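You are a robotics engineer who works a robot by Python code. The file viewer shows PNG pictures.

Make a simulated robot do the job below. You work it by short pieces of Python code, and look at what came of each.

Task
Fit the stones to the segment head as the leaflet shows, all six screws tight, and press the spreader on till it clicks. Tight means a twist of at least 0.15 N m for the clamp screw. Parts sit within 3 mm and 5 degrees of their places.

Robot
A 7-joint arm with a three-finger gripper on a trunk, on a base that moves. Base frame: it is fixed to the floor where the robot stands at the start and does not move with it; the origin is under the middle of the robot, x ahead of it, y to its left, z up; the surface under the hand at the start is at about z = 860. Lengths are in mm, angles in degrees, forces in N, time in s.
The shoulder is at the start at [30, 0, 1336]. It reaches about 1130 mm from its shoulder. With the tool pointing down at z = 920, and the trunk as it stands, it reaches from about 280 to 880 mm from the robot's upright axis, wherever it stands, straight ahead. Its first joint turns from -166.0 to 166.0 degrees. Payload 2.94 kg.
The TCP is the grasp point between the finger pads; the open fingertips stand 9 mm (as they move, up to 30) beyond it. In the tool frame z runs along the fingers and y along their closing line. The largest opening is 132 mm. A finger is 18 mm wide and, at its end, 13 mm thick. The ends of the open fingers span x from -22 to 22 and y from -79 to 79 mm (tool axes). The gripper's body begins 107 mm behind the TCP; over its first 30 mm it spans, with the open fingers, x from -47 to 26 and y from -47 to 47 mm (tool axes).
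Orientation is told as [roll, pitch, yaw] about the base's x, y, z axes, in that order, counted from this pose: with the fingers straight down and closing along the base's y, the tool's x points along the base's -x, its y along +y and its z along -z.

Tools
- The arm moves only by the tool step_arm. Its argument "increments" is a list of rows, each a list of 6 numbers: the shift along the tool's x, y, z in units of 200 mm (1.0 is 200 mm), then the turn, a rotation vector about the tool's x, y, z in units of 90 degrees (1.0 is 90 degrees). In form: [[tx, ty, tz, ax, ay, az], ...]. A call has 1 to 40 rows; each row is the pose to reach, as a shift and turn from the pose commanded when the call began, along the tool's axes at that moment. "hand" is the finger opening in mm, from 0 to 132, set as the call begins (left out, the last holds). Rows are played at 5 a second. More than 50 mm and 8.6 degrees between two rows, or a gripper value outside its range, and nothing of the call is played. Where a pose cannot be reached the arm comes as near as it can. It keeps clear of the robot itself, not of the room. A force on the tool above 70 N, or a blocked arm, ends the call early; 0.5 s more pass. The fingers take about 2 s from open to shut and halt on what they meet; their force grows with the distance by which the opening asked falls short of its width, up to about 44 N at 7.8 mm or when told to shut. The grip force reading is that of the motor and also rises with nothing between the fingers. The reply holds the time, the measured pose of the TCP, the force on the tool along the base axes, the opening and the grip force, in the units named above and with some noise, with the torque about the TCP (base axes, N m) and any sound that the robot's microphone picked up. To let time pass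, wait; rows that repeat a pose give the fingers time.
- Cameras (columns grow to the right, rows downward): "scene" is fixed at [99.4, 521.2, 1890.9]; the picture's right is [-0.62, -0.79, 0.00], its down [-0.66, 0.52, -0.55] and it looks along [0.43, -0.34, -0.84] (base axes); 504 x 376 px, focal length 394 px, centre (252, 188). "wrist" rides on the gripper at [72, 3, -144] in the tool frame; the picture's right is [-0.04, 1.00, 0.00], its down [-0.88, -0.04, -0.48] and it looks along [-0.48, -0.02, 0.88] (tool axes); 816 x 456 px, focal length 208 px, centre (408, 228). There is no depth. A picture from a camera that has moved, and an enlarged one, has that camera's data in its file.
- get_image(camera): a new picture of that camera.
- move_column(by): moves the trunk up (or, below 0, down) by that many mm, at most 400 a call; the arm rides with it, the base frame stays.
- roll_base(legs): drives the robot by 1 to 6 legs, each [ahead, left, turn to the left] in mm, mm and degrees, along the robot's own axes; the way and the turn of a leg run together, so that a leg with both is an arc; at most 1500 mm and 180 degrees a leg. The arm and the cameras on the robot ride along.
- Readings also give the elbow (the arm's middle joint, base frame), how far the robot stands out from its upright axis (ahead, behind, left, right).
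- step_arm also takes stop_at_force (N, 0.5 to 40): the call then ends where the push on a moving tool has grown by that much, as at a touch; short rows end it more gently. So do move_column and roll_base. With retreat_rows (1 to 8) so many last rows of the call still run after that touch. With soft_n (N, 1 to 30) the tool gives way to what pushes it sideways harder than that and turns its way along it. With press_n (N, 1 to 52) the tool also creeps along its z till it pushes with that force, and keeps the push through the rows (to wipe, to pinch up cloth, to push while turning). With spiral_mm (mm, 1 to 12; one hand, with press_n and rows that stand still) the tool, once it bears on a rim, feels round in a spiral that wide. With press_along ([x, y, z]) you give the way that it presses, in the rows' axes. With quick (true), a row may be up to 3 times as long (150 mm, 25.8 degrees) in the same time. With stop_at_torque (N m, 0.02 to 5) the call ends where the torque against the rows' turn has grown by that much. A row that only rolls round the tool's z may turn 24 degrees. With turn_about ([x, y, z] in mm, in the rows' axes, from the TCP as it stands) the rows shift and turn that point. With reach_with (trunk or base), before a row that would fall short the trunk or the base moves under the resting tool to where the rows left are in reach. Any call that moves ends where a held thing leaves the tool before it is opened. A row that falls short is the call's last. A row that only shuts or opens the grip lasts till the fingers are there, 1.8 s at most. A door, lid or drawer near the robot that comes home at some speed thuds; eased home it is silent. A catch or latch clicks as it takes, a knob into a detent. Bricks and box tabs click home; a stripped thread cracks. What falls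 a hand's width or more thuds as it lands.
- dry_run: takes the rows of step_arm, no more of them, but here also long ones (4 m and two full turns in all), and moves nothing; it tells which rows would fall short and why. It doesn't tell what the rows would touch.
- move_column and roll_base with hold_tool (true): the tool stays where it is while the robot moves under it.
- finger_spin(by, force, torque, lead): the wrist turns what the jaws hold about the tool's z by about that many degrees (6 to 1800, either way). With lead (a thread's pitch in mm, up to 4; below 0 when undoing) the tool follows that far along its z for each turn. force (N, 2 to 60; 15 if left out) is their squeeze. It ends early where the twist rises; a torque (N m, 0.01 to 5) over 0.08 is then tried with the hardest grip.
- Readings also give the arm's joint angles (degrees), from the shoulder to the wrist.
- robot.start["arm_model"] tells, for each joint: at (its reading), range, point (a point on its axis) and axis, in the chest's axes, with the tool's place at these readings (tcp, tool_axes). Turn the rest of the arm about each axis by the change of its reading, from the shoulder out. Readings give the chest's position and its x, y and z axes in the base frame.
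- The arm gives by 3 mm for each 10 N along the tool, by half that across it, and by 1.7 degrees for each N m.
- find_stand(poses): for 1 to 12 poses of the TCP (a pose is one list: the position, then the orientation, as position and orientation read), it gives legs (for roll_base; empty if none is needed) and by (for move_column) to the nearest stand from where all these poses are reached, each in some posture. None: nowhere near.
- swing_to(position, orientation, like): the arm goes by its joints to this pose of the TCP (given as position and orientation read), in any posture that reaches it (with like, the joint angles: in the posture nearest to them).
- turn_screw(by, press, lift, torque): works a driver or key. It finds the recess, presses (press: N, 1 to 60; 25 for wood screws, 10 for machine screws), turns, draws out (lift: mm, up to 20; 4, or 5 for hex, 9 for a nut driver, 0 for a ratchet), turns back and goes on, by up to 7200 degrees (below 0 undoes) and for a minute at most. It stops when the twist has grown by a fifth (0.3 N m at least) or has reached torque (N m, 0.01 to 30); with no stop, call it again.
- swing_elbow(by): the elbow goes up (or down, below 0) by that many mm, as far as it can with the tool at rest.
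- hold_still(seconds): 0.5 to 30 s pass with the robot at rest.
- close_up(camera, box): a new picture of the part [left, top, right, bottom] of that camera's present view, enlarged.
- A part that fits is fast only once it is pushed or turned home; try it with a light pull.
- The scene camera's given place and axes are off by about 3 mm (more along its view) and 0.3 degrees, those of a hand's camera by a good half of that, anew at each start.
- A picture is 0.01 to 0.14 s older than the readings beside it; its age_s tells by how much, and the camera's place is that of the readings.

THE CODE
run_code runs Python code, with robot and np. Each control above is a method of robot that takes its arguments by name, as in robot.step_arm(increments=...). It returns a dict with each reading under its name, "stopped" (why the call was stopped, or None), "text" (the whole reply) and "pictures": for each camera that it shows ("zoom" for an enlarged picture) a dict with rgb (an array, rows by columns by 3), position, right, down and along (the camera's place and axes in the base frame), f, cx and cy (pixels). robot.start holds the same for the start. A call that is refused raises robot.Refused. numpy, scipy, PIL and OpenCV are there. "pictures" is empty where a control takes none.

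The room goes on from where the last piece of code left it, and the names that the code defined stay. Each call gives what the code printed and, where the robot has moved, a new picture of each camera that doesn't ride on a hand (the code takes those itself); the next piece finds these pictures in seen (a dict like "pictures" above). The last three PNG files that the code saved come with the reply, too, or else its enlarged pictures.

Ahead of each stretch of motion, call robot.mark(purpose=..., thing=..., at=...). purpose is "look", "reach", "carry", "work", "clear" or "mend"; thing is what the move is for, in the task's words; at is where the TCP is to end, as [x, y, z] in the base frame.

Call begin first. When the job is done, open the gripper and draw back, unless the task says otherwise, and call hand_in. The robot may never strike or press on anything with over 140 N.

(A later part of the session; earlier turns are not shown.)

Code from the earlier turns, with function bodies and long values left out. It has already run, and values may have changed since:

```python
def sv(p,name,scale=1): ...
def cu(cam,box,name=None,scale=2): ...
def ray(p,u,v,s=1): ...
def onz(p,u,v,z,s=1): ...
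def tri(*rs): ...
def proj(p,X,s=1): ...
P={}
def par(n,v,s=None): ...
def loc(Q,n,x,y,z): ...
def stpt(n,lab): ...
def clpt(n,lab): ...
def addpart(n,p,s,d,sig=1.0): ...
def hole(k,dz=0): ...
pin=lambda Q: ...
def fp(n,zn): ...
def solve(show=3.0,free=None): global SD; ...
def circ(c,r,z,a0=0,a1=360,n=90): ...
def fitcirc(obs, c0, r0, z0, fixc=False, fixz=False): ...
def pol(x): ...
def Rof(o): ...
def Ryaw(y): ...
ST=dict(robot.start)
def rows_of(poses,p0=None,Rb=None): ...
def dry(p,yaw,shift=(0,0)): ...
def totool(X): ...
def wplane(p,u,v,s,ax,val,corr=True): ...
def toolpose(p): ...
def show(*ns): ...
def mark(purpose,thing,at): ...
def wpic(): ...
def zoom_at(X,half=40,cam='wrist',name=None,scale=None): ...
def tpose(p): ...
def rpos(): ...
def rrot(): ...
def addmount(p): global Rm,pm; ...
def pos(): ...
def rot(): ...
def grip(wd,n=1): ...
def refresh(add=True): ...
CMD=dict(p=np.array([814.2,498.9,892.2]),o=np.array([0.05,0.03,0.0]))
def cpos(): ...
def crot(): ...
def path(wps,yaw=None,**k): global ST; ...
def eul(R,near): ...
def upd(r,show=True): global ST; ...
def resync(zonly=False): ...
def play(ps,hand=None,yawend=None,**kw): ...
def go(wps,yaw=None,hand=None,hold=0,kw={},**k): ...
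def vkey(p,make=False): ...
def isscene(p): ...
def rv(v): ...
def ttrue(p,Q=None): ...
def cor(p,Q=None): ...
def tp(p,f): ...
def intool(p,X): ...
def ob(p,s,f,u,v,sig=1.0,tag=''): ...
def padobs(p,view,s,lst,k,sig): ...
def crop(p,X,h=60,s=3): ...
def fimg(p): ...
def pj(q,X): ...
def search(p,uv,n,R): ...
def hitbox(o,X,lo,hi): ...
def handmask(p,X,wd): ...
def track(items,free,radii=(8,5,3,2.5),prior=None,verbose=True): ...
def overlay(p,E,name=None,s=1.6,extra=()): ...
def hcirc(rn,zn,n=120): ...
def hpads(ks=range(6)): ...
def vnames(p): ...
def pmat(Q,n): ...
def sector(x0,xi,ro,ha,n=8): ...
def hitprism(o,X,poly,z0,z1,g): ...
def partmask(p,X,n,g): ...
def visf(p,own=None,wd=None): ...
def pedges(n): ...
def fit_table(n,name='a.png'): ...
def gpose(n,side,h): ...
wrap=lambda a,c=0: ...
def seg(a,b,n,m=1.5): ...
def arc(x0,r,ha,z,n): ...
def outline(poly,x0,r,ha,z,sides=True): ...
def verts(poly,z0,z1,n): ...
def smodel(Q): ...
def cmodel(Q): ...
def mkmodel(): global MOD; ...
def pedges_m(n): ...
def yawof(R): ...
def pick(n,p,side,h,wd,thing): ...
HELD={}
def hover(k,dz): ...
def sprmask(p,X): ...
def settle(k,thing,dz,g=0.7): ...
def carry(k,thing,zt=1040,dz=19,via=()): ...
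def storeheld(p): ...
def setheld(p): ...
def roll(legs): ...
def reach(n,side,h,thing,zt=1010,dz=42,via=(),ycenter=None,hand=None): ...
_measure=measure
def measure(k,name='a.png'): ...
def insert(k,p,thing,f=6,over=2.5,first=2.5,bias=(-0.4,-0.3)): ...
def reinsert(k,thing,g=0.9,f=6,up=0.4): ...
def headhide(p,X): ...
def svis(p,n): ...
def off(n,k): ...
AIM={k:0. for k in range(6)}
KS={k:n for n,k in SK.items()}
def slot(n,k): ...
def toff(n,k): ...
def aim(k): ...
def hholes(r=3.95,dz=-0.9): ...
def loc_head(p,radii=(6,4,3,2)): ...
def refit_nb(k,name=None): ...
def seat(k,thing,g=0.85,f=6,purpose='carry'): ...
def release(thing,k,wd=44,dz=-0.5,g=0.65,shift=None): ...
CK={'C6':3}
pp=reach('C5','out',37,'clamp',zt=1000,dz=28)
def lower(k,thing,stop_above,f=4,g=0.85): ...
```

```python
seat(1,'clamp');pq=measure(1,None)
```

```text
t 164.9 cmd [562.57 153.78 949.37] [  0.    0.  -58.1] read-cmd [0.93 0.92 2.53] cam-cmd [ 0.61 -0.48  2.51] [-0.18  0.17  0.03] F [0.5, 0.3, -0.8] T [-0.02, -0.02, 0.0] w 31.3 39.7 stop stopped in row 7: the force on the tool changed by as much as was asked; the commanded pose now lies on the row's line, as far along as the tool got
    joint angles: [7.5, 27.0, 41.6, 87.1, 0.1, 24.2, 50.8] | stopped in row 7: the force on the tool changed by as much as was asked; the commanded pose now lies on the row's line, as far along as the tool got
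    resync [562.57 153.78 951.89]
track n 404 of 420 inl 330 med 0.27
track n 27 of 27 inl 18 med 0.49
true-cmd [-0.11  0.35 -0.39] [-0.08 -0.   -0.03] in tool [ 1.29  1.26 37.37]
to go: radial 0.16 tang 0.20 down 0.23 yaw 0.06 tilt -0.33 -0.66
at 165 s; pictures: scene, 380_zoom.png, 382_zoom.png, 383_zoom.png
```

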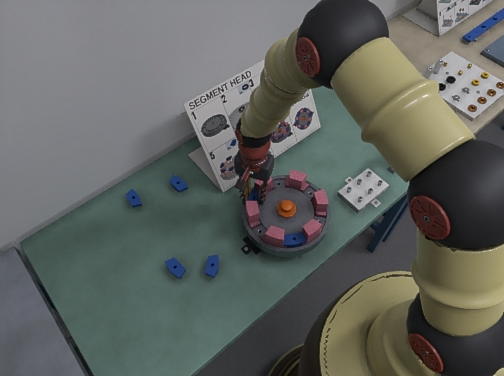

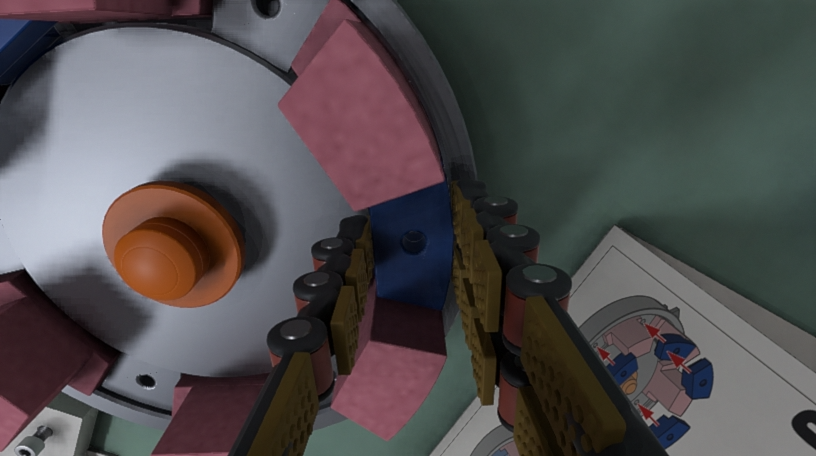

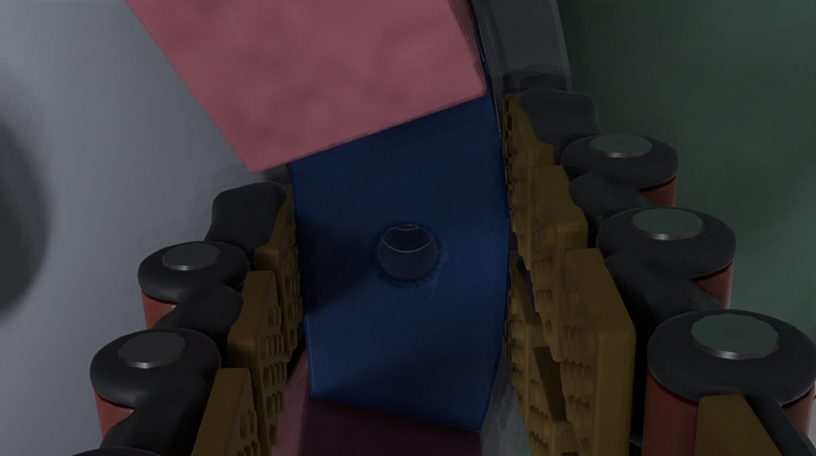

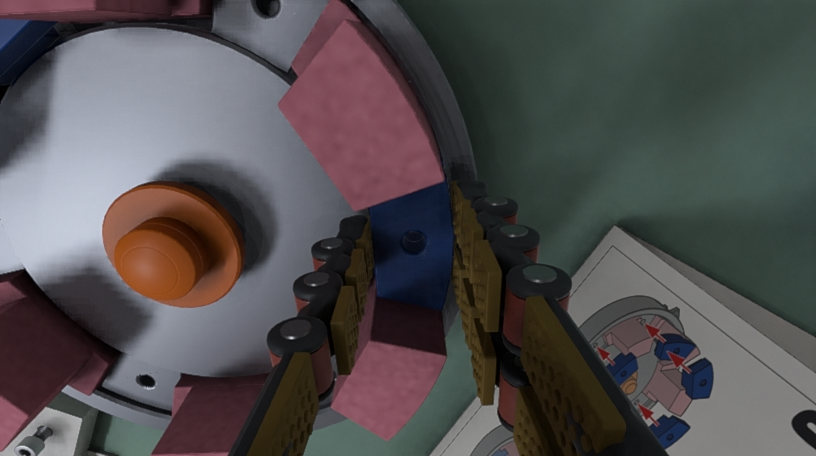

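```python
measure=_measure
CK['C5']=1;release('clamp',1,dz=-0.3)
def okfit(n,p,lim=5):
    d=intool(p,pmat(P,n)[0]);assert np.abs(d[:2]).max()<lim and abs(P[n+'z']-P['zt'])<3.5,d
pp=reach('C3','out',37,'clamp',zt=1010,dz=28);okfit('C3',pp)
pick('C3',pp,'out',37,22,'clamp');aim(2);assert 30<ST['gripper_width']<33
pq=carry(2,'clamp',zt=1018,dz=47.5);refit_nb(2);aim(2)
```

```text
t 166.5 cmd [562.59 153.95 951.6 ] [  0.    0.  -58.1] read-cmd [ 2.31 -0.75 -0.3 ] cam-cmd [ 0.72 -0.81  0.49] [-0.23  0.07  0.01] F [0.1, -0.2, 0.2] T [-0.04, 0.0, -0.01] w 43.9 0.1 stop None
    mean force: [-0.06, -0.37, -0.33] | joint angles: [7.4, 27.1, 41.6, 86.9, 0.1, 24.4, 50.9]
t 170.3 cmd [545.93 437.53 925.87] [0.   0.   7.01] read-cmd [1.17 0.47 1.33] cam-cmd [1.48 0.87 0.1 ] [ 0.17  0.17 -0.03] F [0.4, -0.3, 0.6] T [0.0, -0.02, 0.0] w 43.9 0.1 stop None
    joint angles: [-22.3, 32.1, 40.8, 82.3, 0.7, 24.6, 15.1]
track n 121 of 121 inl 103 med 0.25
C3 [546.87 438.44 861.34] 97.05 in tool [ 0.35 -0.1  64.63]
grasp shift [ -0.47  -0.51 -27.63] 0.08
t 171.5 cmd [545.46 437.02 898.24] [0.   0.   7.09] read-cmd [0.34 1.88 0.16] cam-cmd [1.02 0.57 0.2 ] [ 0.14  0.26 -0.22] F [-0.2, 0.1, -0.7] T [-0.02, 0.02, 0.02] w 43.9 0.0 stop None
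    joint angles: [-22.4, 35.1, 41.4, 80.5, 0.7, 22.8, 15.2]
t 172.7 cmd [545.46 437.02 898.24] [0.   0.   7.09] read-cmd [0.14 0.68 0.26] cam-cmd [ 0.7  -0.01  0.54] [ 0.07  0.32 -0.21] F [-0.8, -0.3, 0.4] T [0.01, 0.0, 0.01] w 31.9 39.6 stop None
    mean force: [0.13, -0.24, 0.02] | joint angles: [-22.4, 35.0, 41.4, 80.6, 0.5, 22.9, 15.3]
stones tang 0.25 0.03 aim 0.14
t 175.7 cmd [477.22 201.   998.4 ] [0.   0.   1.94] read-cmd [ 0.88  0.4  -0.5 ] cam-cmd [ 1.3  -0.54  0.64] [0.05 0.02 0.29] F [-1.0, 0.5, -2.0] T [0.05, -0.01, 0.01] w 31.9 39.3 stop None
    joint angles: [2.9, 12.8, 45.1, 101.6, 0.3, 20.2, -5.0]
track n 577 of 579 inl 505 med 0.26
track n 98 of 99 inl 83 med 0.29
true-cmd [ 0.64 -0.17  0.3 ] [ 0.18 -0.14  0.29] in tool [-1.    1.21 37.75]
to go: radial -0.59 tang 1.72 down 47.05 yaw -0.31 tilt -0.59 -0.72
S1 k1 radial -0.09 tang 0.27 z 0.05 yaw -0.25
S3 k2 radial 0.53 tang -0.03 z 0.00 yaw -0.03
stones tang 0.27 -0.03 aim 0.12
at 176 s; pictures: scene, a.png
```

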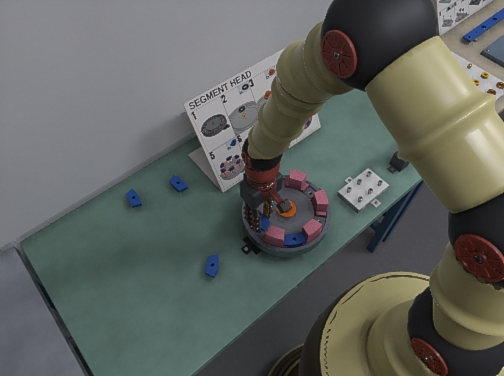

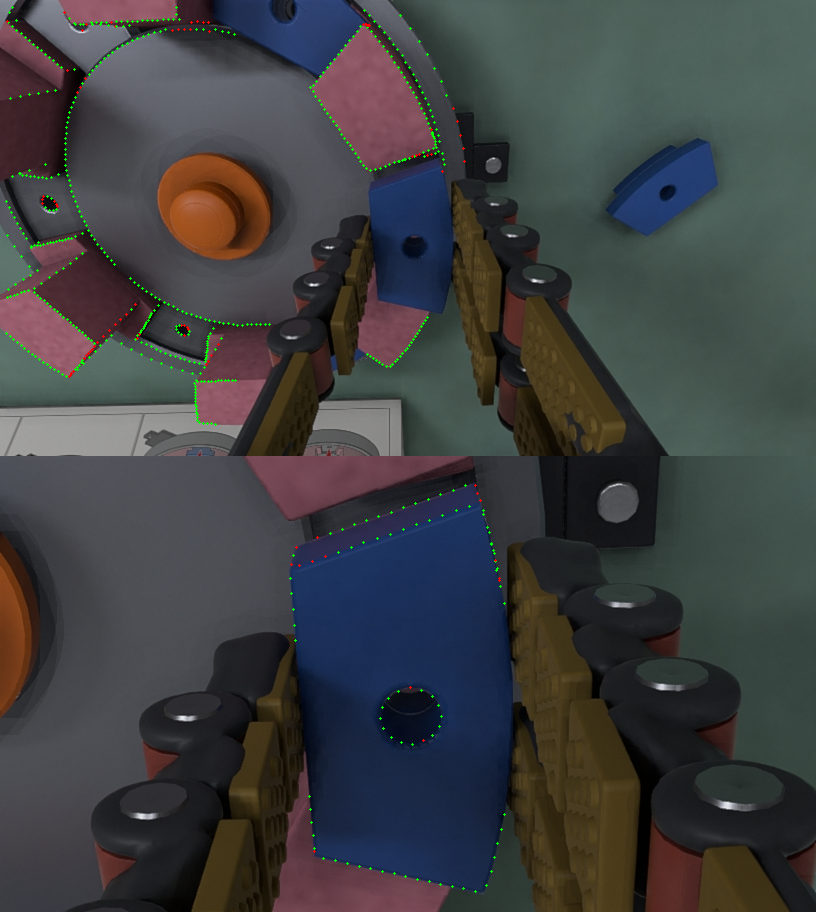

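```python
def togo(k):
    n=HELD['n'];return slot(n,k)[0]-pmat(P,n)[0]
def putclamp(k):
    r=lower(k,'clamp',11);measure(k);refit_nb(k);aim(k)
    if r['stopped'] or np.linalg.norm(togo(k)[:2])>1.6: print('CHECK');return False
    seat(k,'clamp');measure(k);return abs(togo(k)[2])<1.3
print(putclamp(2))
```

```text
t 177.0 cmd [475.79 200.45 962.35] [0.   0.   1.63] read-cmd [ 3.81  0.45 31.55] cam-cmd [ 1.97 -1.04 30.76] [-0.   -0.03  0.11] F [0.5, -0.1, -2.3] T [0.01, -0.03, -0.02] w 31.9 39.4 stop stopped in row 4: the force on the tool changed by as much as was asked; the commanded pose now lies on the row's line, as far along as the tool got
    joint angles: [2.9, 13.3, 45.4, 101.4, 0.1, 19.7, -4.5] | stopped in row 4: the force on the tool changed by as much as was asked; the commanded pose now lies on the row's line, as far along as the tool got
    resync [478.68 200.16 993.51]
track n 550 of 554 inl 499 med 0.23
track n 95 of 98 inl 70 med 0.35
true-cmd [-0.81  0.42  0.13] [ 0.14 -0.09  0.01] in tool [-1.09  1.23 37.64]
to go: radial -0.28 tang 1.78 down 42.10 yaw 0.24 tilt -0.56 -0.62
S1 k1 radial -0.12 tang 0.34 z 0.05 yaw -0.19
S3 k2 radial 0.57 tang -0.04 z 0.00 yaw -0.03
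stones tang 0.34 -0.04 aim 0.15
CHECK
False
at 177 s; pictures: scene, a.png
```

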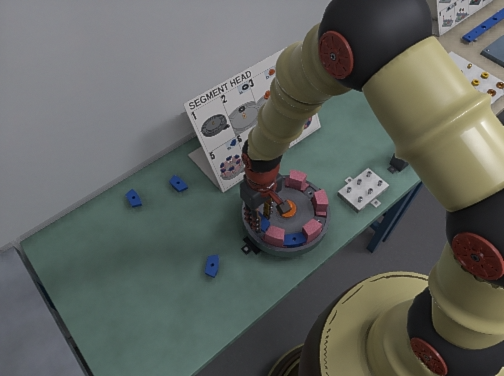

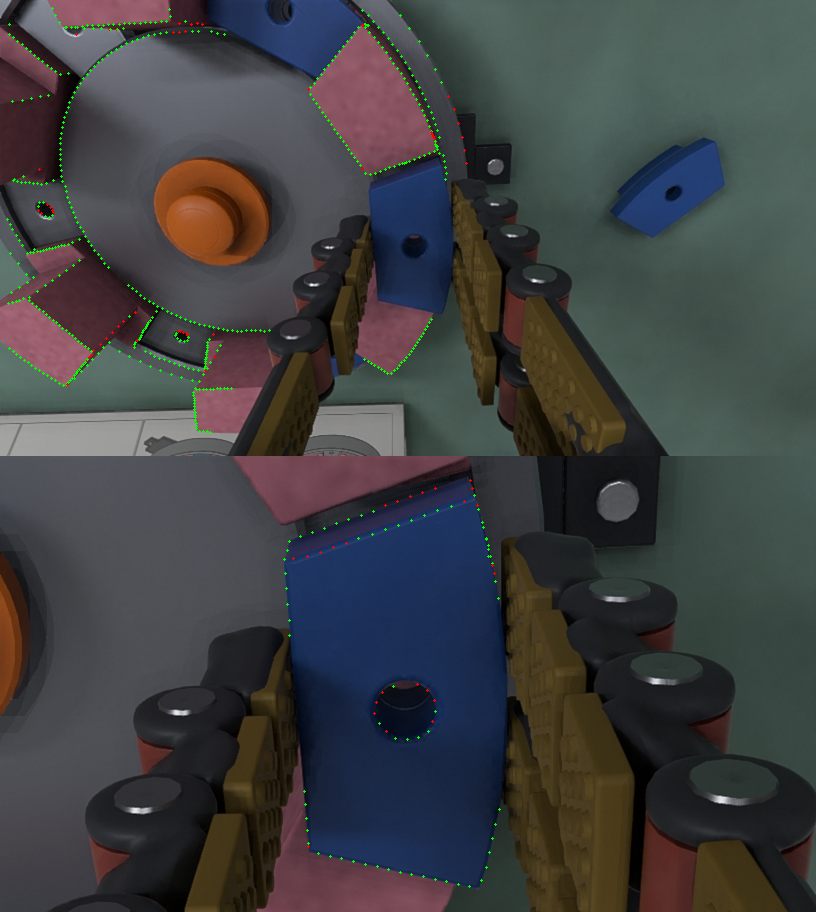

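```python
def nudge(k,thing,dz=0,purpose='carry',g=1.0):
    n=HELD['n'];d=togo(k)*g;d[2]=dz;mark(purpose,thing,cpos()+d);R=Ryaw(CMD['o'][2]+wrap(slot(n,k)[1]-P[n+'a']))
    return play([(cpos()+d,R)]*3)
nudge(2,'clamp',0.7,'mend');pq=measure(2)
```

```text
t 177.6 cmd [476.88 199.81 994.21] [0.   0.   1.96] read-cmd [-1.68 -0.71  0.29] cam-cmd [-0.58  0.13 -0.76] [ 0.05  0.03 -0.22] F [0.3, 1.2, -2.3] T [0.01, -0.02, -0.01] w 31.9 39.4 stop None
    mean force: [0.86, 0.88, -1.98] | joint angles: [3.0, 13.0, 45.4, 101.8, 0.3, 19.5, -4.6]
track n 539 of 544 inl 496 med 0.23
track n 83 of 84 inl 64 med 0.31
true-cmd [-1.49  0.73  0.13] [ 0.07 -0.08 -0.28] in tool [-1.12  1.26 37.65]
to go: radial -0.34 tang -0.65 down 42.78 yaw 0.30 tilt -0.54 -0.60
at 178 s; pictures: scene, a.png
```

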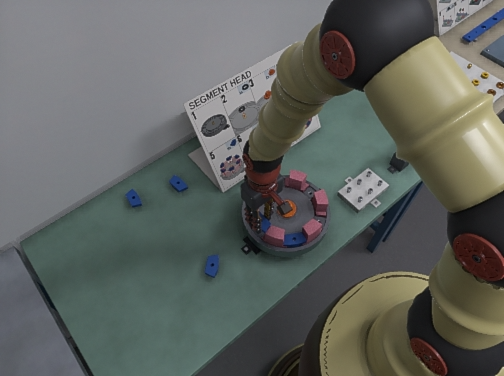

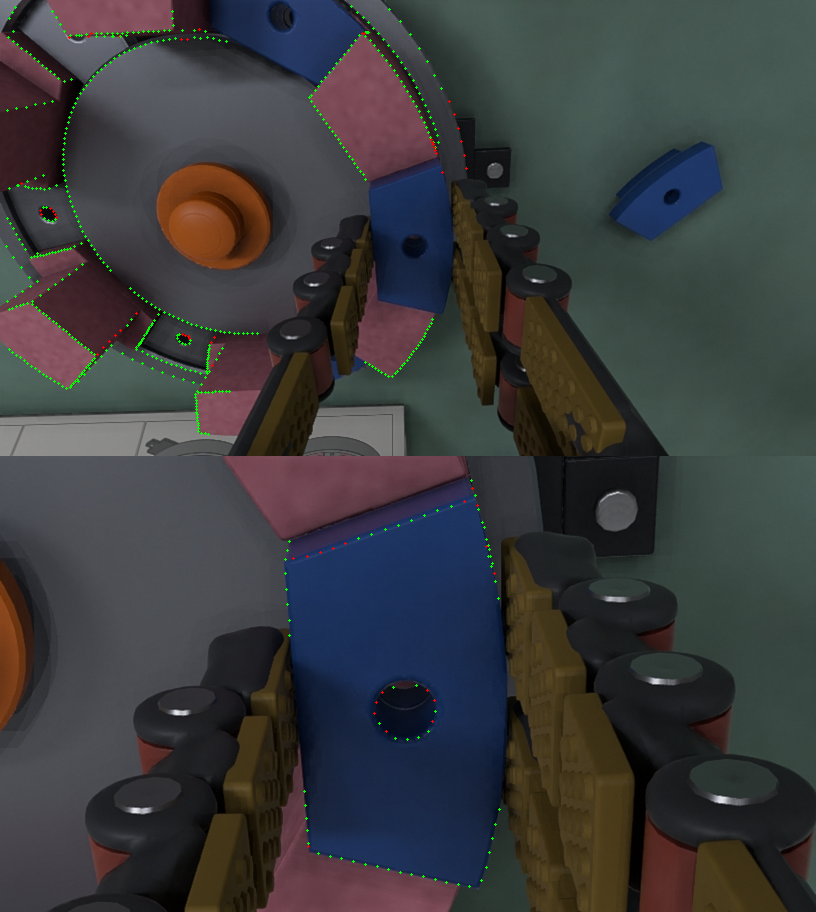

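```python
def putclamp(k,g=0.85):
    r=lower(k,'clamp',11,g=g);measure(k);refit_nb(k);aim(k)
    if r['stopped'] or np.linalg.norm(togo(k)[:2])>1.6: print('CHECK');return False
    seat(k,'clamp');measure(k);return abs(togo(k)[2])<1.3
print(putclamp(2,0.4))
```

```text
t 179.6 cmd [477.15 199.68 962.42] [0.   0.   2.26] read-cmd [-1.55  1.12 -0.52] cam-cmd [-2.1   0.25  0.14] [-0.06  0.02 -0.01] F [0.1, 1.2, -2.3] T [0.04, -0.01, -0.02] w 31.9 38.9 stop None
    joint angles: [2.9, 16.5, 47.1, 99.7, 0.1, 16.5, -4.9]
track n 447 of 453 inl 374 med 0.24
track n 51 of 51 inl 39 med 0.24
true-cmd [-1.97  1.33 -0.27] [-0.02  0.04 -0.19] in tool [-1.15  1.21 37.67]
to go: radial -0.73 tang -0.90 down 10.58 yaw -0.13 tilt -0.42 -0.52
S1 k1 radial -0.02 tang 0.11 z 0.05 yaw -0.25
S3 k2 radial 0.66 tang 0.13 z 0.00 yaw 0.02
stones tang 0.11 0.13 aim 0.12
t 181.7 cmd [477.96 199.09 949.34] [0.   0.   2.15] read-cmd [-1.76  0.01  3.06] cam-cmd [-2.06 -0.29  2.35] [-0.01  0.08  0.16] F [0.2, 1.2, -1.9] T [-0.02, 0.05, 0.03] w 31.9 39.2 stop stopped in row 6: the force on the tool changed by as much as was asked; the commanded pose now lies on the row's line, as far along as the tool got
    joint angles: [3.0, 17.9, 47.4, 98.7, 0.1, 15.9, -5.0] | stopped in row 6: the force on the tool changed by as much as was asked; the commanded pose now lies on the row's line, as far along as the tool got
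    resync [477.96 199.09 952.05]
track n 388 of 391 inl 338 med 0.21
track n 29 of 30 inl 20 med 0.4
true-cmd [-1.18  0.99  0.17] [-0.01  0.09 -0.06] in tool [-0.94  1.22 37.76]
to go: radial 0.24 tang 0.40 down 0.55 yaw -0.10 tilt -0.36 -0.53
True
at 182 s; pictures: scene, a.png
```

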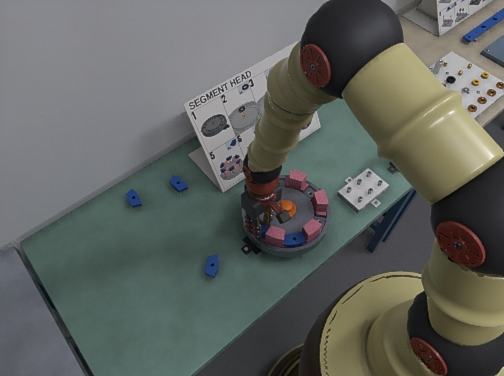

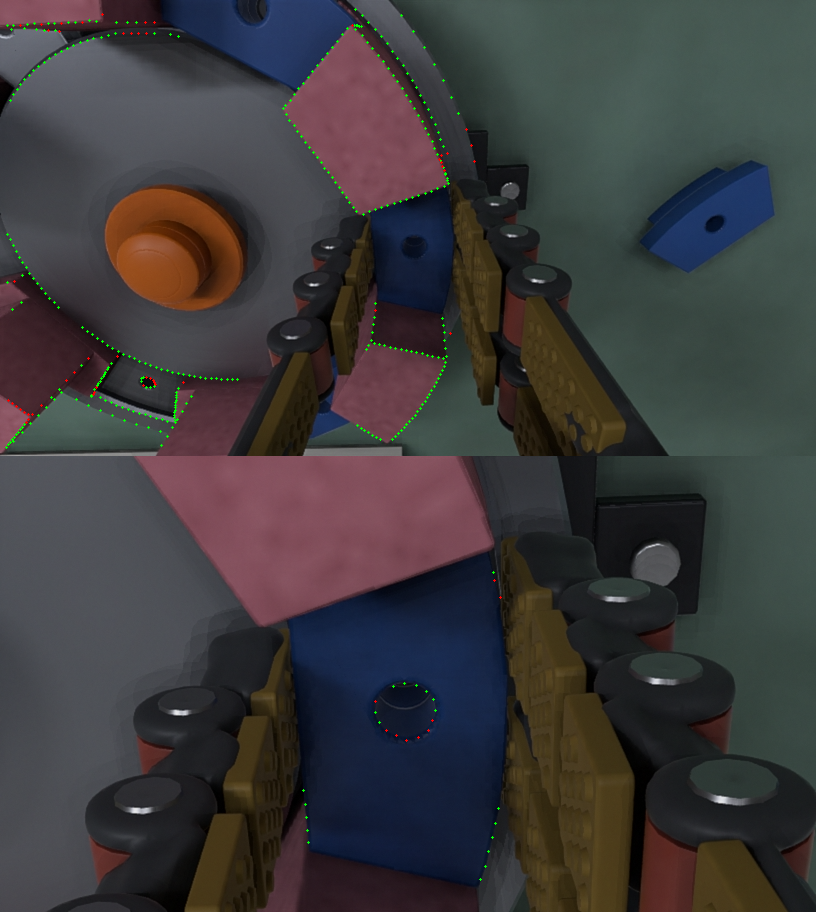

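```python
CK['C3']=2;release('clamp',2,dz=-0.5);CMD['p'][:2]+=[-1.0,0.5]
pp=reach('C4','in',39.5,'clamp',zt=1010,dz=26);okfit('C4',pp)
pick('C4',pp,'in',39.5,22,'clamp');aim(4);assert 30<ST['gripper_width']<33
pq=carry(4,'clamp',zt=1020,dz=47.5);refit_nb(4);aim(4)
```

```text
t 182.1 cmd [477.7  199.24 951.55] [0.   0.   2.15] read-cmd [-1.7   0.76  0.75] cam-cmd [-2.09  0.54  0.6 ] [-0.    0.03  0.03] F [0.4, 0.4, -1.9] T [0.01, 0.01, 0.0] w 31.9 39.0 stop None
    joint angles: [3.1, 17.8, 47.5, 98.8, 0.3, 15.7, -5.2]
t 183.7 cmd [477.7  199.24 951.56] [0.   0.   2.15] read-cmd [-2.1   1.26  0.24] cam-cmd [-3.79  1.22 -0.81] [-0.19  0.21 -0.01] F [-0.8, -0.2, 0.7] T [-0.01, -0.04, 0.01] w 44.0 0.2 stop None
    mean force: [0.19, -0.31, -0.07] | joint angles: [2.9, 17.9, 47.5, 98.8, 0.0, 15.8, -4.9]
t 186.3 cmd [489.38 355.8  926.37] [  0.     0.   -45.49] read-cmd [-0.98  0.3  -1.37] cam-cmd [-3.24  1.08 -0.21] [-0.05  0.11 -0.06] F [0.2, 0.1, 0.0] T [0.02, -0.03, 0.0] w 44.0 0.0 stop None
    joint angles: [-16.2, 23.8, 46.4, 93.2, 0.2, 16.4, 61.9]
track n 119 of 119 inl 103 med 0.29
C4 [488.87 355.4  861.36] -135.85 in tool [-3.09  0.98 64.79]
grasp shift [  3.13  -1.1  -25.3 ] -0.29
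t 187.4 cmd [492.51 354.7  901.07] [  0.     0.   -45.79] read-cmd [ 1.69  0.8  -0.67] cam-cmd [-1.88  0.1  -0.95] [-0.16  0.07  0.2 ] F [-0.5, -0.4, 0.4] T [0.01, 0.0, -0.03] w 44.0 0.0 stop None
    joint angles: [-15.9, 27.1, 47.0, 90.7, 0.2, 15.0, 61.5]
t 188.6 cmd [492.51 354.7  901.07] [  0.     0.   -45.79] read-cmd [ 1.89  0.9  -0.47] cam-cmd [-0.08  0.26 -0.23] [-0.25  0.14 -0.17] F [-0.3, 0.2, 0.3] T [-0.02, 0.02, -0.01] w 31.8 39.5 stop None
    mean force: [-0.27, 0.05, 0.09] | joint angles: [-15.9, 27.2, 46.9, 90.6, 0.1, 15.2, 62.2]
stones tang -0.09 -0.23 aim -0.16
t 192.2 cmd [ 398.67   53.68 1000.9 ] [  0.     0.   -58.06] read-cmd [ 0.13  1.42 -2.  ] cam-cmd [-1.14 -1.02 -2.71] [0.06 0.16 0.2 ] F [1.2, -0.9, -1.3] T [-0.01, 0.01, -0.02] w 31.8 38.7 stop None
    joint angles: [24.9, 8.6, 47.2, 107.4, 0.9, 16.7, 32.5]
track n 395 of 397 inl 358 med 0.2
track n 88 of 88 inl 70 med 0.36
true-cmd [-0.68  0.16 -2.13] [0.03 0.17 0.17] in tool [ 1.12 -0.58 39.88]
to go: radial -0.50 tang 1.73 down 44.99 yaw -0.13 tilt 0.06 -0.62
S6 k3 radial -0.39 tang -0.12 z 0.00 yaw -0.20
S5 k4 radial -0.51 tang -0.10 z 0.00 yaw 0.32
stones tang -0.12 -0.10 aim -0.11
at 192 s; pictures: scene, a.png
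```

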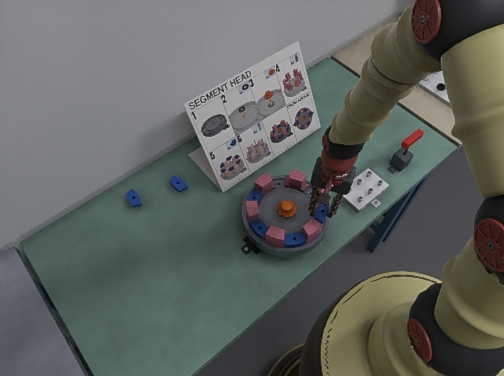

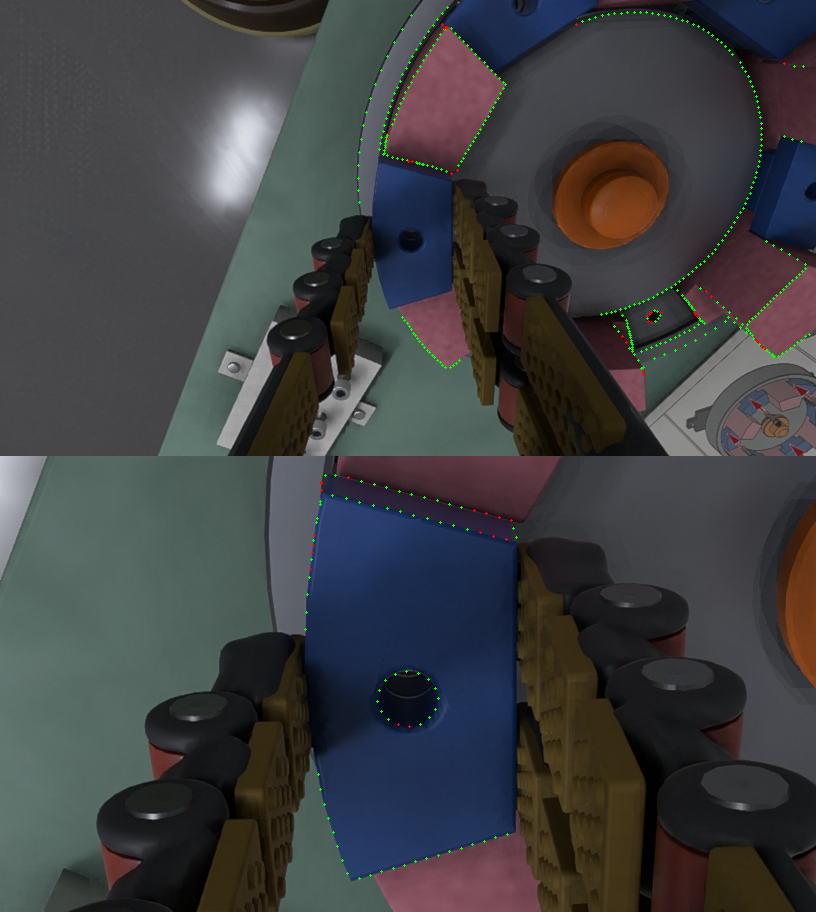

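```python
def lineup(k):
    if np.linalg.norm(togo(k)[:2])>0.9:
        nudge(k,'clamp',-max(0,-togo(k)[2]-43.5),g=0.85);measure(k)
    return np.linalg.norm(togo(k)[:2])
e=lineup(4)
if e<1.3: print(putclamp(4,0.7))
```

```text
t 192.9 cmd [399.83  52.62 999.41] [  0.     0.   -58.18] read-cmd [-0.13 -0.62 -1.31] cam-cmd [-0.83 -1.71 -2.15] [0.11 0.19 0.33] F [-0.1, -0.3, -2.0] T [0.03, 0.0, 0.01] w 31.8 39.8 stop None
    mean force: [-0.52, -0.34, -1.84] | joint angles: [25.1, 8.9, 47.2, 107.1, 1.0, 16.7, 32.2]
track n 401 of 404 inl 357 med 0.17
track n 84 of 84 inl 69 med 0.31
true-cmd [-0.63 -0.56 -1.76] [0.07 0.15 0.31] in tool [ 1.09 -0.59 39.92]
to go: radial -0.40 tang -0.41 down 43.83 yaw -0.11 tilt 0.08 -0.58
t 194.1 cmd [399.92  53.01 966.58] [  0.     0.   -58.29] read-cmd [ 0.28  0.19 29.02] cam-cmd [-0.16 -0.35 28.86] [ 0.11  0.21 -0.03] F [0.4, -0.6, -3.5] T [-0.02, -0.01, 0.02] w 31.8 39.1 stop stopped in row 3: the force on the tool changed by as much as was asked; the commanded pose now lies on the row's line, as far along as the tool got
    joint angles: [24.9, 9.1, 47.3, 107.1, 0.9, 16.4, 33.0] | stopped in row 3: the force on the tool changed by as much as was asked; the commanded pose now lies on the row's line, as far along as the tool got
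    resync [399.92  53.01 995.52]
track n 373 of 377 inl 343 med 0.17
track n 69 of 72 inl 59 med 0.26
true-cmd [-0.68  0.17  0.08] [ 0.01  0.15 -0.03] in tool [ 1.13 -0.59 39.96]
to go: radial 0.19 tang 0.57 down 41.74 yaw 0.29 tilt 0.04 -0.64
S6 k3 radial -0.33 tang -0.08 z 0.00 yaw -0.06
S5 k4 radial -0.46 tang -0.09 z 0.00 yaw 0.31
stones tang -0.08 -0.09 aim -0.08
CHECK
False
at 194 s; pictures: scene, a.png
```

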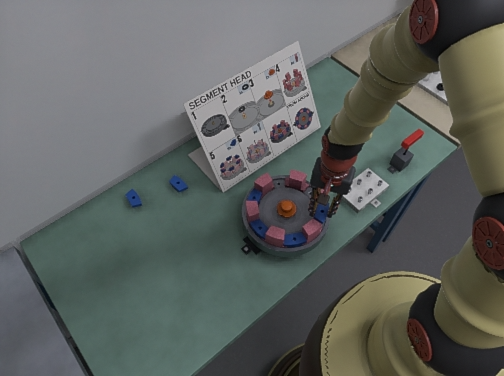

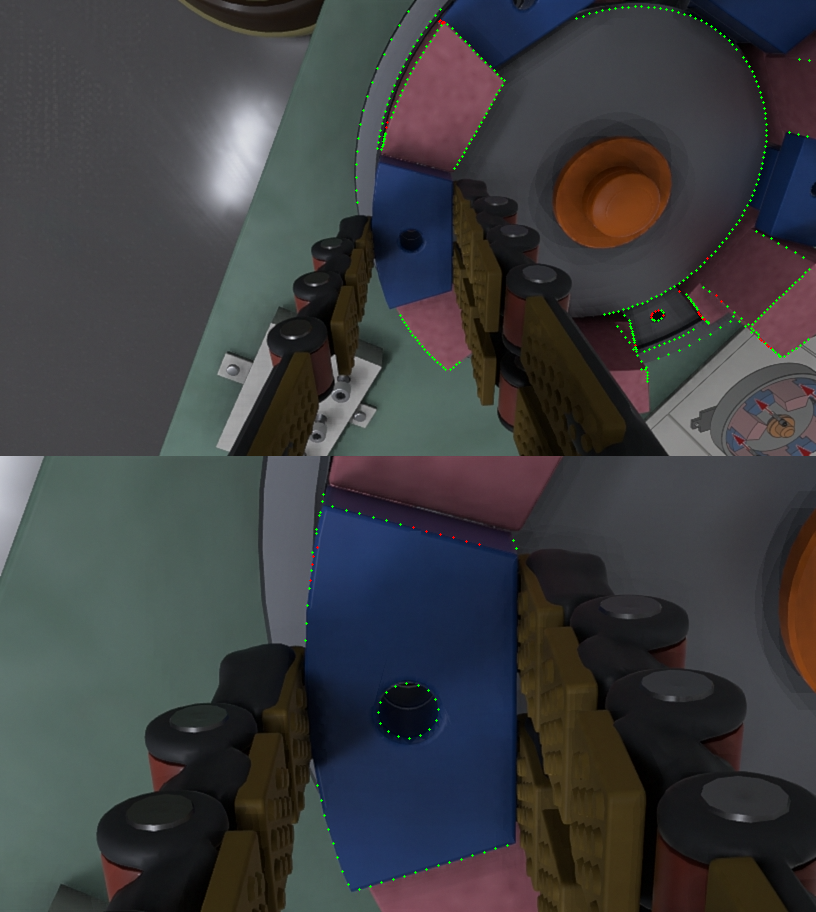

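```python
nudge(4,'clamp',0.0,'mend',g=1.0);measure(4)
if np.linalg.norm(togo(4)[:2])<0.9: print(putclamp(4,0.3))
```

```text
t 194.7 cmd [400.08  52.41 995.52] [  0.   0. -58.] read-cmd [-0.38  0.29  0.28] cam-cmd [-2.05  0.05  1.16] [-0.03  0.25  0.13] F [-0.4, -0.8, -2.6] T [-0.01, 0.0, 0.01] w 31.8 39.8 stop None
    mean force: [0.05, -0.11, -2.1] | joint angles: [24.9, 9.0, 47.2, 107.1, 0.9, 16.7, 32.4]
track n 372 of 377 inl 340 med 0.16
track n 73 of 74 inl 57 med 0.27
true-cmd [-1.04  0.91  1.13] [-0.02  0.23  0.17] in tool [ 1.12 -0.61 39.98]
to go: radial 0.04 tang 0.85 down 42.78 yaw -0.16 tilt -0.05 -0.68
t 196.8 cmd [400.2   52.18 963.74] [  0.     0.   -58.17] read-cmd [-0.7   0.82  0.76] cam-cmd [-1.32  0.45  0.18] [0.01 0.3  0.31] F [0.6, 0.0, -3.4] T [0.0, 0.02, 0.01] w 31.8 39.2 stop None
    joint angles: [24.9, 12.7, 49.1, 104.7, 1.2, 13.4, 32.2]
track n 327 of 333 inl 300 med 0.2
track n 46 of 46 inl 32 med 0.32
true-cmd [-1.41  0.85  0.53] [0.02 0.21 0.3 ] in tool [ 1.08 -0.61 39.87]
to go: radial -0.29 tang 0.69 down 10.49 yaw -0.20 tilt 0.01 -0.63
S6 k3 radial -0.21 tang 0.06 z 0.00 yaw -0.01
S5 k4 radial -0.51 tang -0.07 z 0.00 yaw 0.29
stones tang 0.06 -0.07 aim -0.00
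t 198.7 cmd [400.76  51.76 950.75] [  0.     0.   -58.33] read-cmd [-0.06  0.34  3.65] cam-cmd [-1.43  0.25  3.56] [ 0.02  0.32 -0.11] F [-0.4, -0.3, -1.4] T [-0.06, -0.01, -0.02] w 31.8 38.7 stop stopped in row 6: the force on the tool changed by as much as was asked; the commanded pose now lies on the row's line, as far along as the tool got
    joint angles: [24.9, 14.1, 49.6, 103.7, 1.1, 12.7, 32.8] | stopped in row 6: the force on the tool changed by as much as was asked; the commanded pose now lies on the row's line, as far along as the tool got
    resync [400.76  51.76 954.35]
track n 292 of 298 inl 271 med 0.23
track n 29 of 29 inl 27 med 0.19
true-cmd [-1.09  0.52  0.19] [ 0.05  0.27 -0.05] in tool [ 1.42 -0.62 39.94]
to go: radial 0.07 tang 0.05 down 0.71 yaw 0.41 tilt -0.02 -0.60
True
at 199 s; pictures: scene, a.png
```

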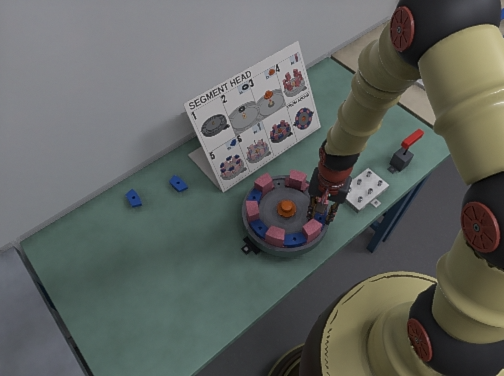

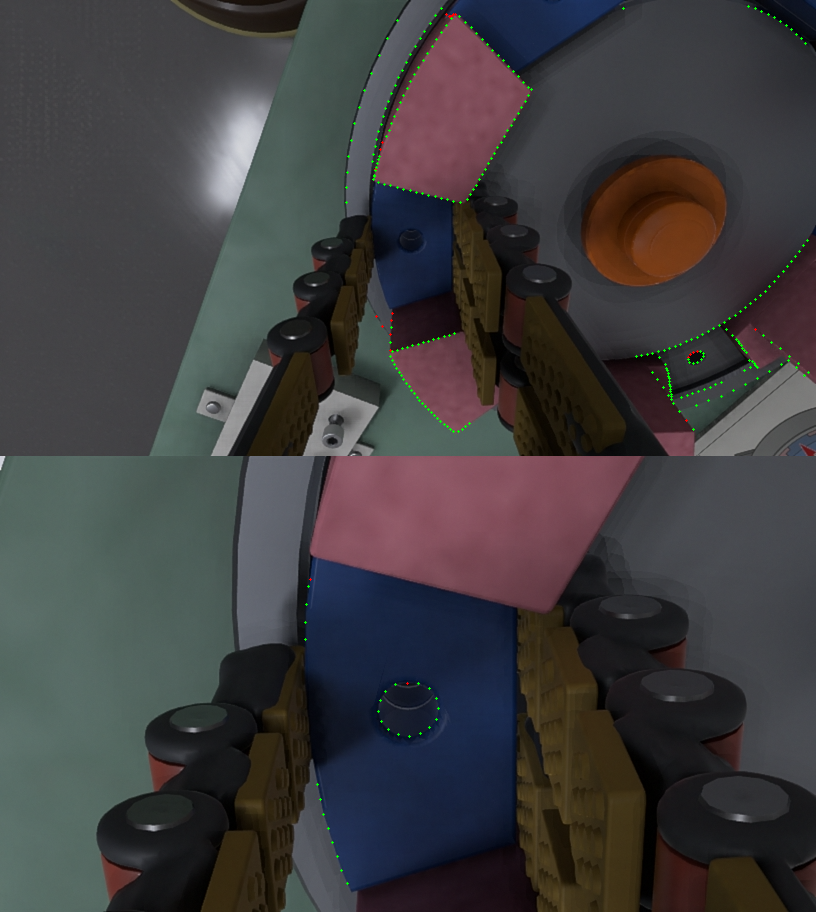

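```python
CK['C4']=4;release('clamp',4,dz=-0.5);CMD['p'][:2]+=[-0.8,0.4];CMD['o'][1]=0.15
pp=reach('C2','in',39.5,'clamp',zt=1010,dz=26,via=[[610,270,1010]])
```

```text
t 200.0 cmd [400.74  51.71 953.86] [  0.     0.   -58.33] read-cmd [0.26 0.39 0.04] cam-cmd [-1.01  0.37 -0.11] [-0.01  0.36 -0.11] F [1.0, 0.3, 0.6] T [-0.01, -0.01, 0.02] w 44.0 0.1 stop None
    mean force: [-0.15, 0.13, 0.01] | joint angles: [24.9, 14.2, 49.6, 103.6, 1.1, 12.7, 32.8]
t 204.2 cmd [773.53 286.4  926.37] [0.   0.   7.74] read-cmd [1.27 1.1  1.03] cam-cmd [0.61 0.18 0.06] [-0.27  0.01 -0.17] F [0.5, 0.5, -0.7] T [-0.01, -0.04, 0.01] w 44.0 0.0 stop None
    joint angles: [-4.9, 56.3, 24.7, 52.9, -0.3, 45.7, -2.3]
track n 112 of 112 inl 95 med 0.26
C2 [774.35 284.73 861.31] -82.37 in tool [ 0.03 -1.56 65.13]
at 204 s; pictures: scene, a.png
```

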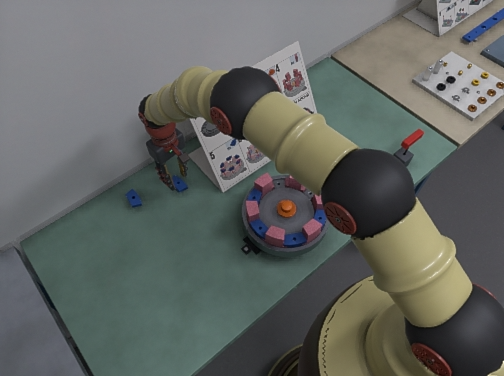

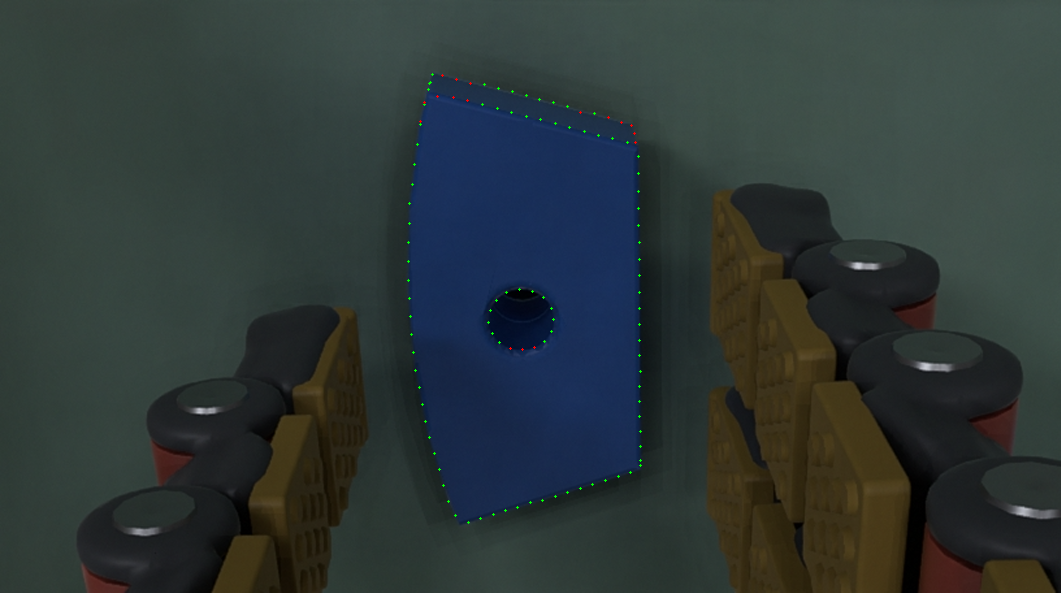

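```python
def carry2(k,wps,thing,dz=47.5):
    g,y=hover(k,dz);mark('carry',thing,g)
    go([*wps,[g[0],g[1],1020],g],yaw=wrap(y,0),rnd=35,hold=2,turn=(0.3,0.9));return measure(k)
pick('C2',pp,'in',39.5,22,'clamp');aim(0);assert 30<ST['gripper_width']<33
c=cpos();pq=carry2(0,[[c[0],c[1],945],[625,275,1020]],'clamp');refit_nb(0);aim(0)
```

```text
grasp shift [  0.13  -1.31 -25.62] 0.06
t 205.3 cmd [773.66 285.09 900.75] [0.   0.   7.81] read-cmd [-0.26  0.11  1.55] cam-cmd [-0.06 -1.06  0.77] [-0.31  0.02 -0.11] F [0.5, 0.0, 0.6] T [0.02, -0.04, 0.0] w 44.0 0.0 stop None
    joint angles: [-4.7, 59.1, 24.7, 51.3, -0.3, 44.7, -2.5]
t 206.5 cmd [773.66 285.09 900.75] [0.   0.   7.81] read-cmd [1.14 0.11 2.25] cam-cmd [1.53 1.92 1.45] [-0.14 -0.12 -0.16] F [0.0, 0.4, 0.3] T [0.0, 0.02, -0.03] w 31.5 39.6 stop None
    mean force: [-0.1, 0.18, -0.02] | joint angles: [-4.7, 58.9, 24.7, 51.4, -0.1, 44.5, -2.6]
stones tang -0.59 0.33 aim -0.13
t 210.5 cmd [ 565.71   59.1  1000.9 ] [ 0.    0.   61.94] read-cmd [-0.31  0.6   1.7 ] cam-cmd [-2.13  0.02  1.1 ] [-0.07  0.04 -0.05] F [-0.5, 0.1, -2.1] T [0.01, -0.04, -0.02] w 31.5 39.4 stop None
    mean force: [0.22, 0.15, -2.49] | joint angles: [17.1, 23.8, 39.1, 86.7, 0.1, 30.1, -78.7]
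track n 348 of 352 inl 281 med 0.36
track n 80 of 81 inl 74 med 0.32
true-cmd [-0.88  0.75  1.82] [-0.21  0.04 -0.21] in tool [-0.14 -0.42 40.49]
to go: radial 1.10 tang -0.35 down 48.33 yaw 0.30 tilt 0.17 -0.22
S4 k5 radial -0.67 tang -0.73 z 0.00 yaw -0.27
S2 k0 radial 0.02 tang 0.26 z 0.00 yaw 0.14
stones tang -0.73 0.26 aim -0.23
at 211 s; pictures: scene, a.png
```

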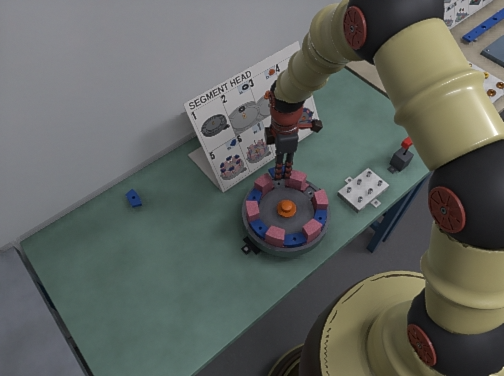

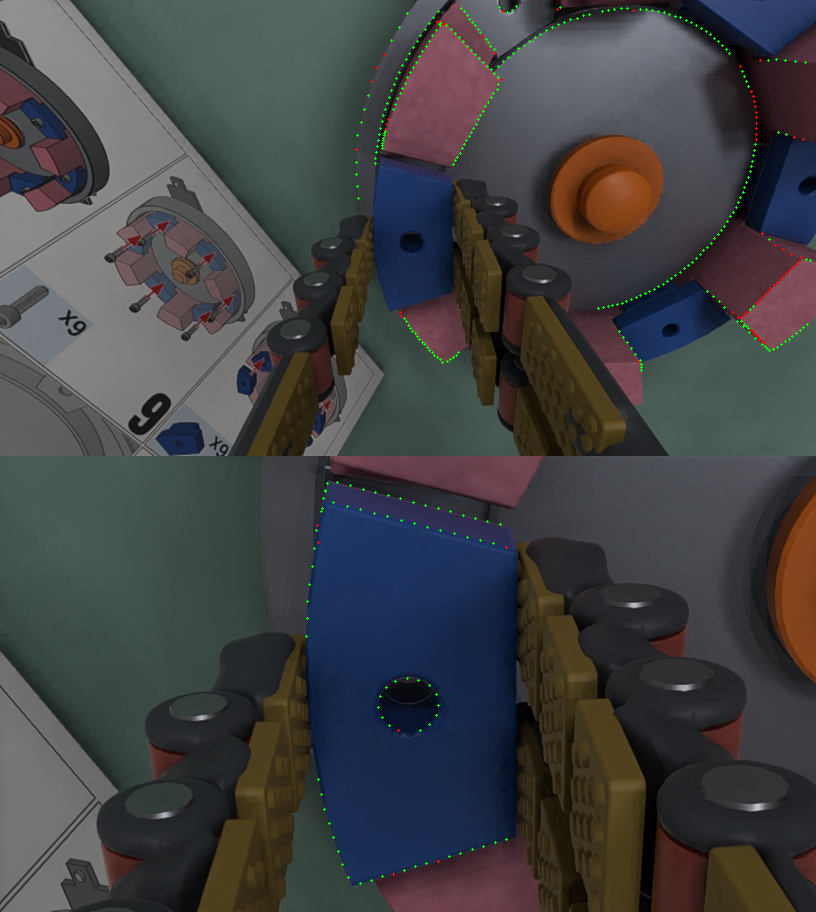

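```python
def aim(k):
    t1,t2=toff(KS[(k-1)%6],(k-1)%6),toff(KS[k],k);lo,hi=t1-0.1,t2+0.1
    AIM[k]=float(np.clip(np.clip(0,lo,hi) if lo<hi else (t1+t2)/2,-0.3,0.3));print('stones tang %.2f %.2f aim %.2f'%(t1,t2,AIM[k]))
aim(0);print(putclamp(0,0.9))
```

```text
stones tang -0.73 0.26 aim 0.00
t 212.7 cmd [566.48  58.45 963.57] [ 0.    0.   62.25] read-cmd [0.12 0.05 0.23] cam-cmd [ 0.78 -0.94  1.5 ] [0.12 0.04 0.09] F [-1.3, 0.1, -2.1] T [0.04, 0.01, -0.02] w 31.5 39.4 stop None
    joint angles: [17.2, 27.8, 40.2, 84.4, 0.2, 27.4, -79.3]
track n 292 of 299 inl 261 med 0.22
track n 40 of 41 inl 30 med 0.27
true-cmd [0.17 0.37 1.13] [-0.07 -0.01 -0.03] in tool [-0.14 -0.43 40.46]
to go: radial -0.90 tang -0.23 down 10.34 yaw -0.26 tilt 0.23 -0.09
S4 k5 radial -0.54 tang -0.56 z 0.00 yaw -0.08
S2 k0 radial 0.04 tang -0.01 z 0.00 yaw 0.01
stones tang -0.56 -0.01 aim 0.00
t 214.8 cmd [565.72  58.64 950.73] [ 0.    0.   62.03] read-cmd [ 0.48 -0.04  3.77] cam-cmd [0.83 1.89 4.53] [-0.03 -0.11  0.41] F [0.3, -0.4, -0.4] T [0.0, -0.04, 0.0] w 31.5 39.6 stop stopped in row 6: the force on the tool changed by as much as was asked; the commanded pose now lies on the row's line, as far along as the tool got
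    joint angles: [17.2, 28.7, 40.5, 83.9, 0.3, 26.5, -79.5] | stopped in row 6: the force on the tool changed by as much as was asked; the commanded pose now lies on the row's line, as far along as the tool got
    resync [565.72  58.64 954.88]
track n 269 of 273 inl 239 med 0.17
track n 28 of 28 inl 20 med 0.41
true-cmd [ 0.42  0.46 -0.07] [-0.06 -0.11  0.3 ] in tool [-0.11 -0.41 40.5 ]
to go: radial -0.29 tang -0.26 down 0.41 yaw -0.38 tilt 0.32 -0.07
True
at 215 s; pictures: scene, a.png
```

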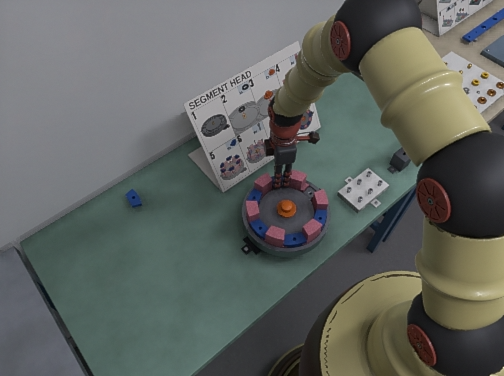

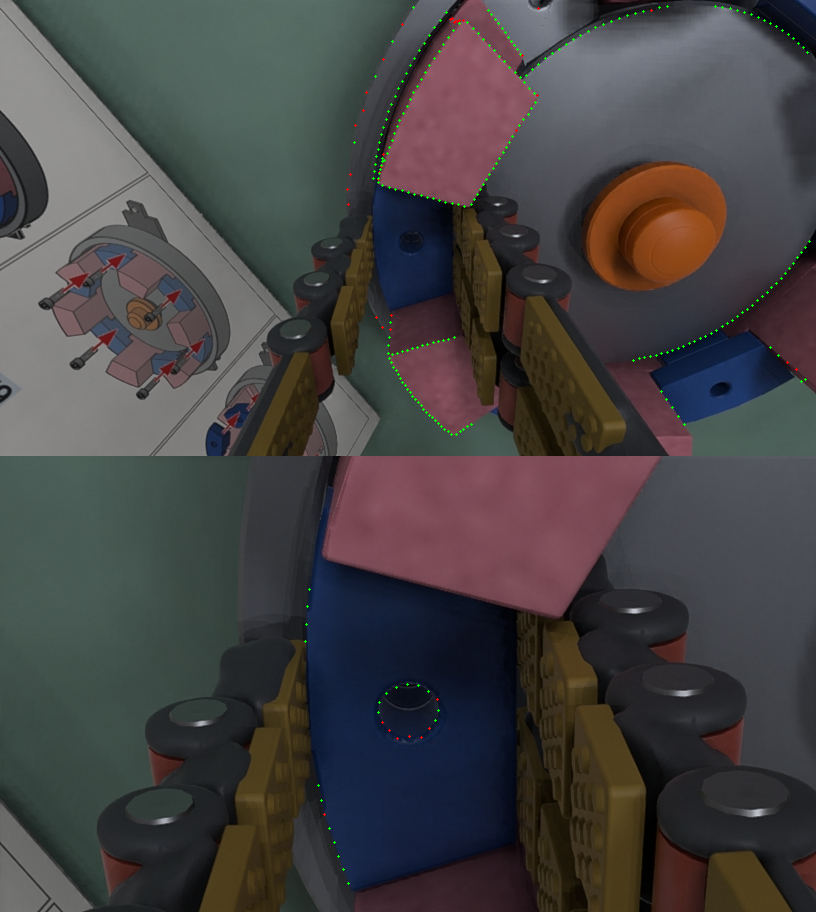

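```python
CK['C2']=0;release('clamp',0,dz=-0.4)
pp=reach('C1','in',39.5,'clamp',zt=1010,dz=26,via=[[625,275,1010]])
```

```text
t 215.4 cmd [565.48  58.58 954.48] [ 0.    0.   62.03] read-cmd [ 0.82 -0.18  0.02] cam-cmd [1.12 0.58 0.94] [-0.03 -0.08 -0.2 ] F [0.1, 0.5, 1.5] T [-0.05, -0.04, -0.03] w 31.5 39.8 stop None
    joint angles: [17.2, 28.8, 40.5, 83.9, 0.3, 26.5, -79.0]
t 216.7 cmd [565.48  58.58 954.49] [ 0.    0.   62.03] read-cmd [ 0.82 -0.68 -1.29] cam-cmd [ 0.7   0.87 -1.38] [-0.03 -0.08 -0.18] F [0.3, -0.7, -1.3] T [-0.02, 0.01, -0.01] w 43.9 0.2 stop None
    mean force: [-0.07, 0.05, 0.32] | joint angles: [17.2, 28.8, 40.6, 83.9, 0.3, 26.4, -79.0]
t 221.0 cmd [810.26 420.41 926.37] [ 0.    0.   -3.58] read-cmd [0.84 0.79 0.73] cam-cmd [-0.56  1.46 -0.66] [-0.11  0.18  0.08] F [-1.1, 0.0, -0.1] T [-0.01, -0.03, 0.01] w 43.9 0.0 stop None
    joint angles: [-14.1, 68.5, 16.5, 39.4, 0.1, 55.3, 17.9]
track n 112 of 112 inl 103 med 0.22
C1 [809.8  419.88 861.54] -93.59 in tool [-0.42 -1.87 64.17]
at 221 s; pictures: scene, a.png
```

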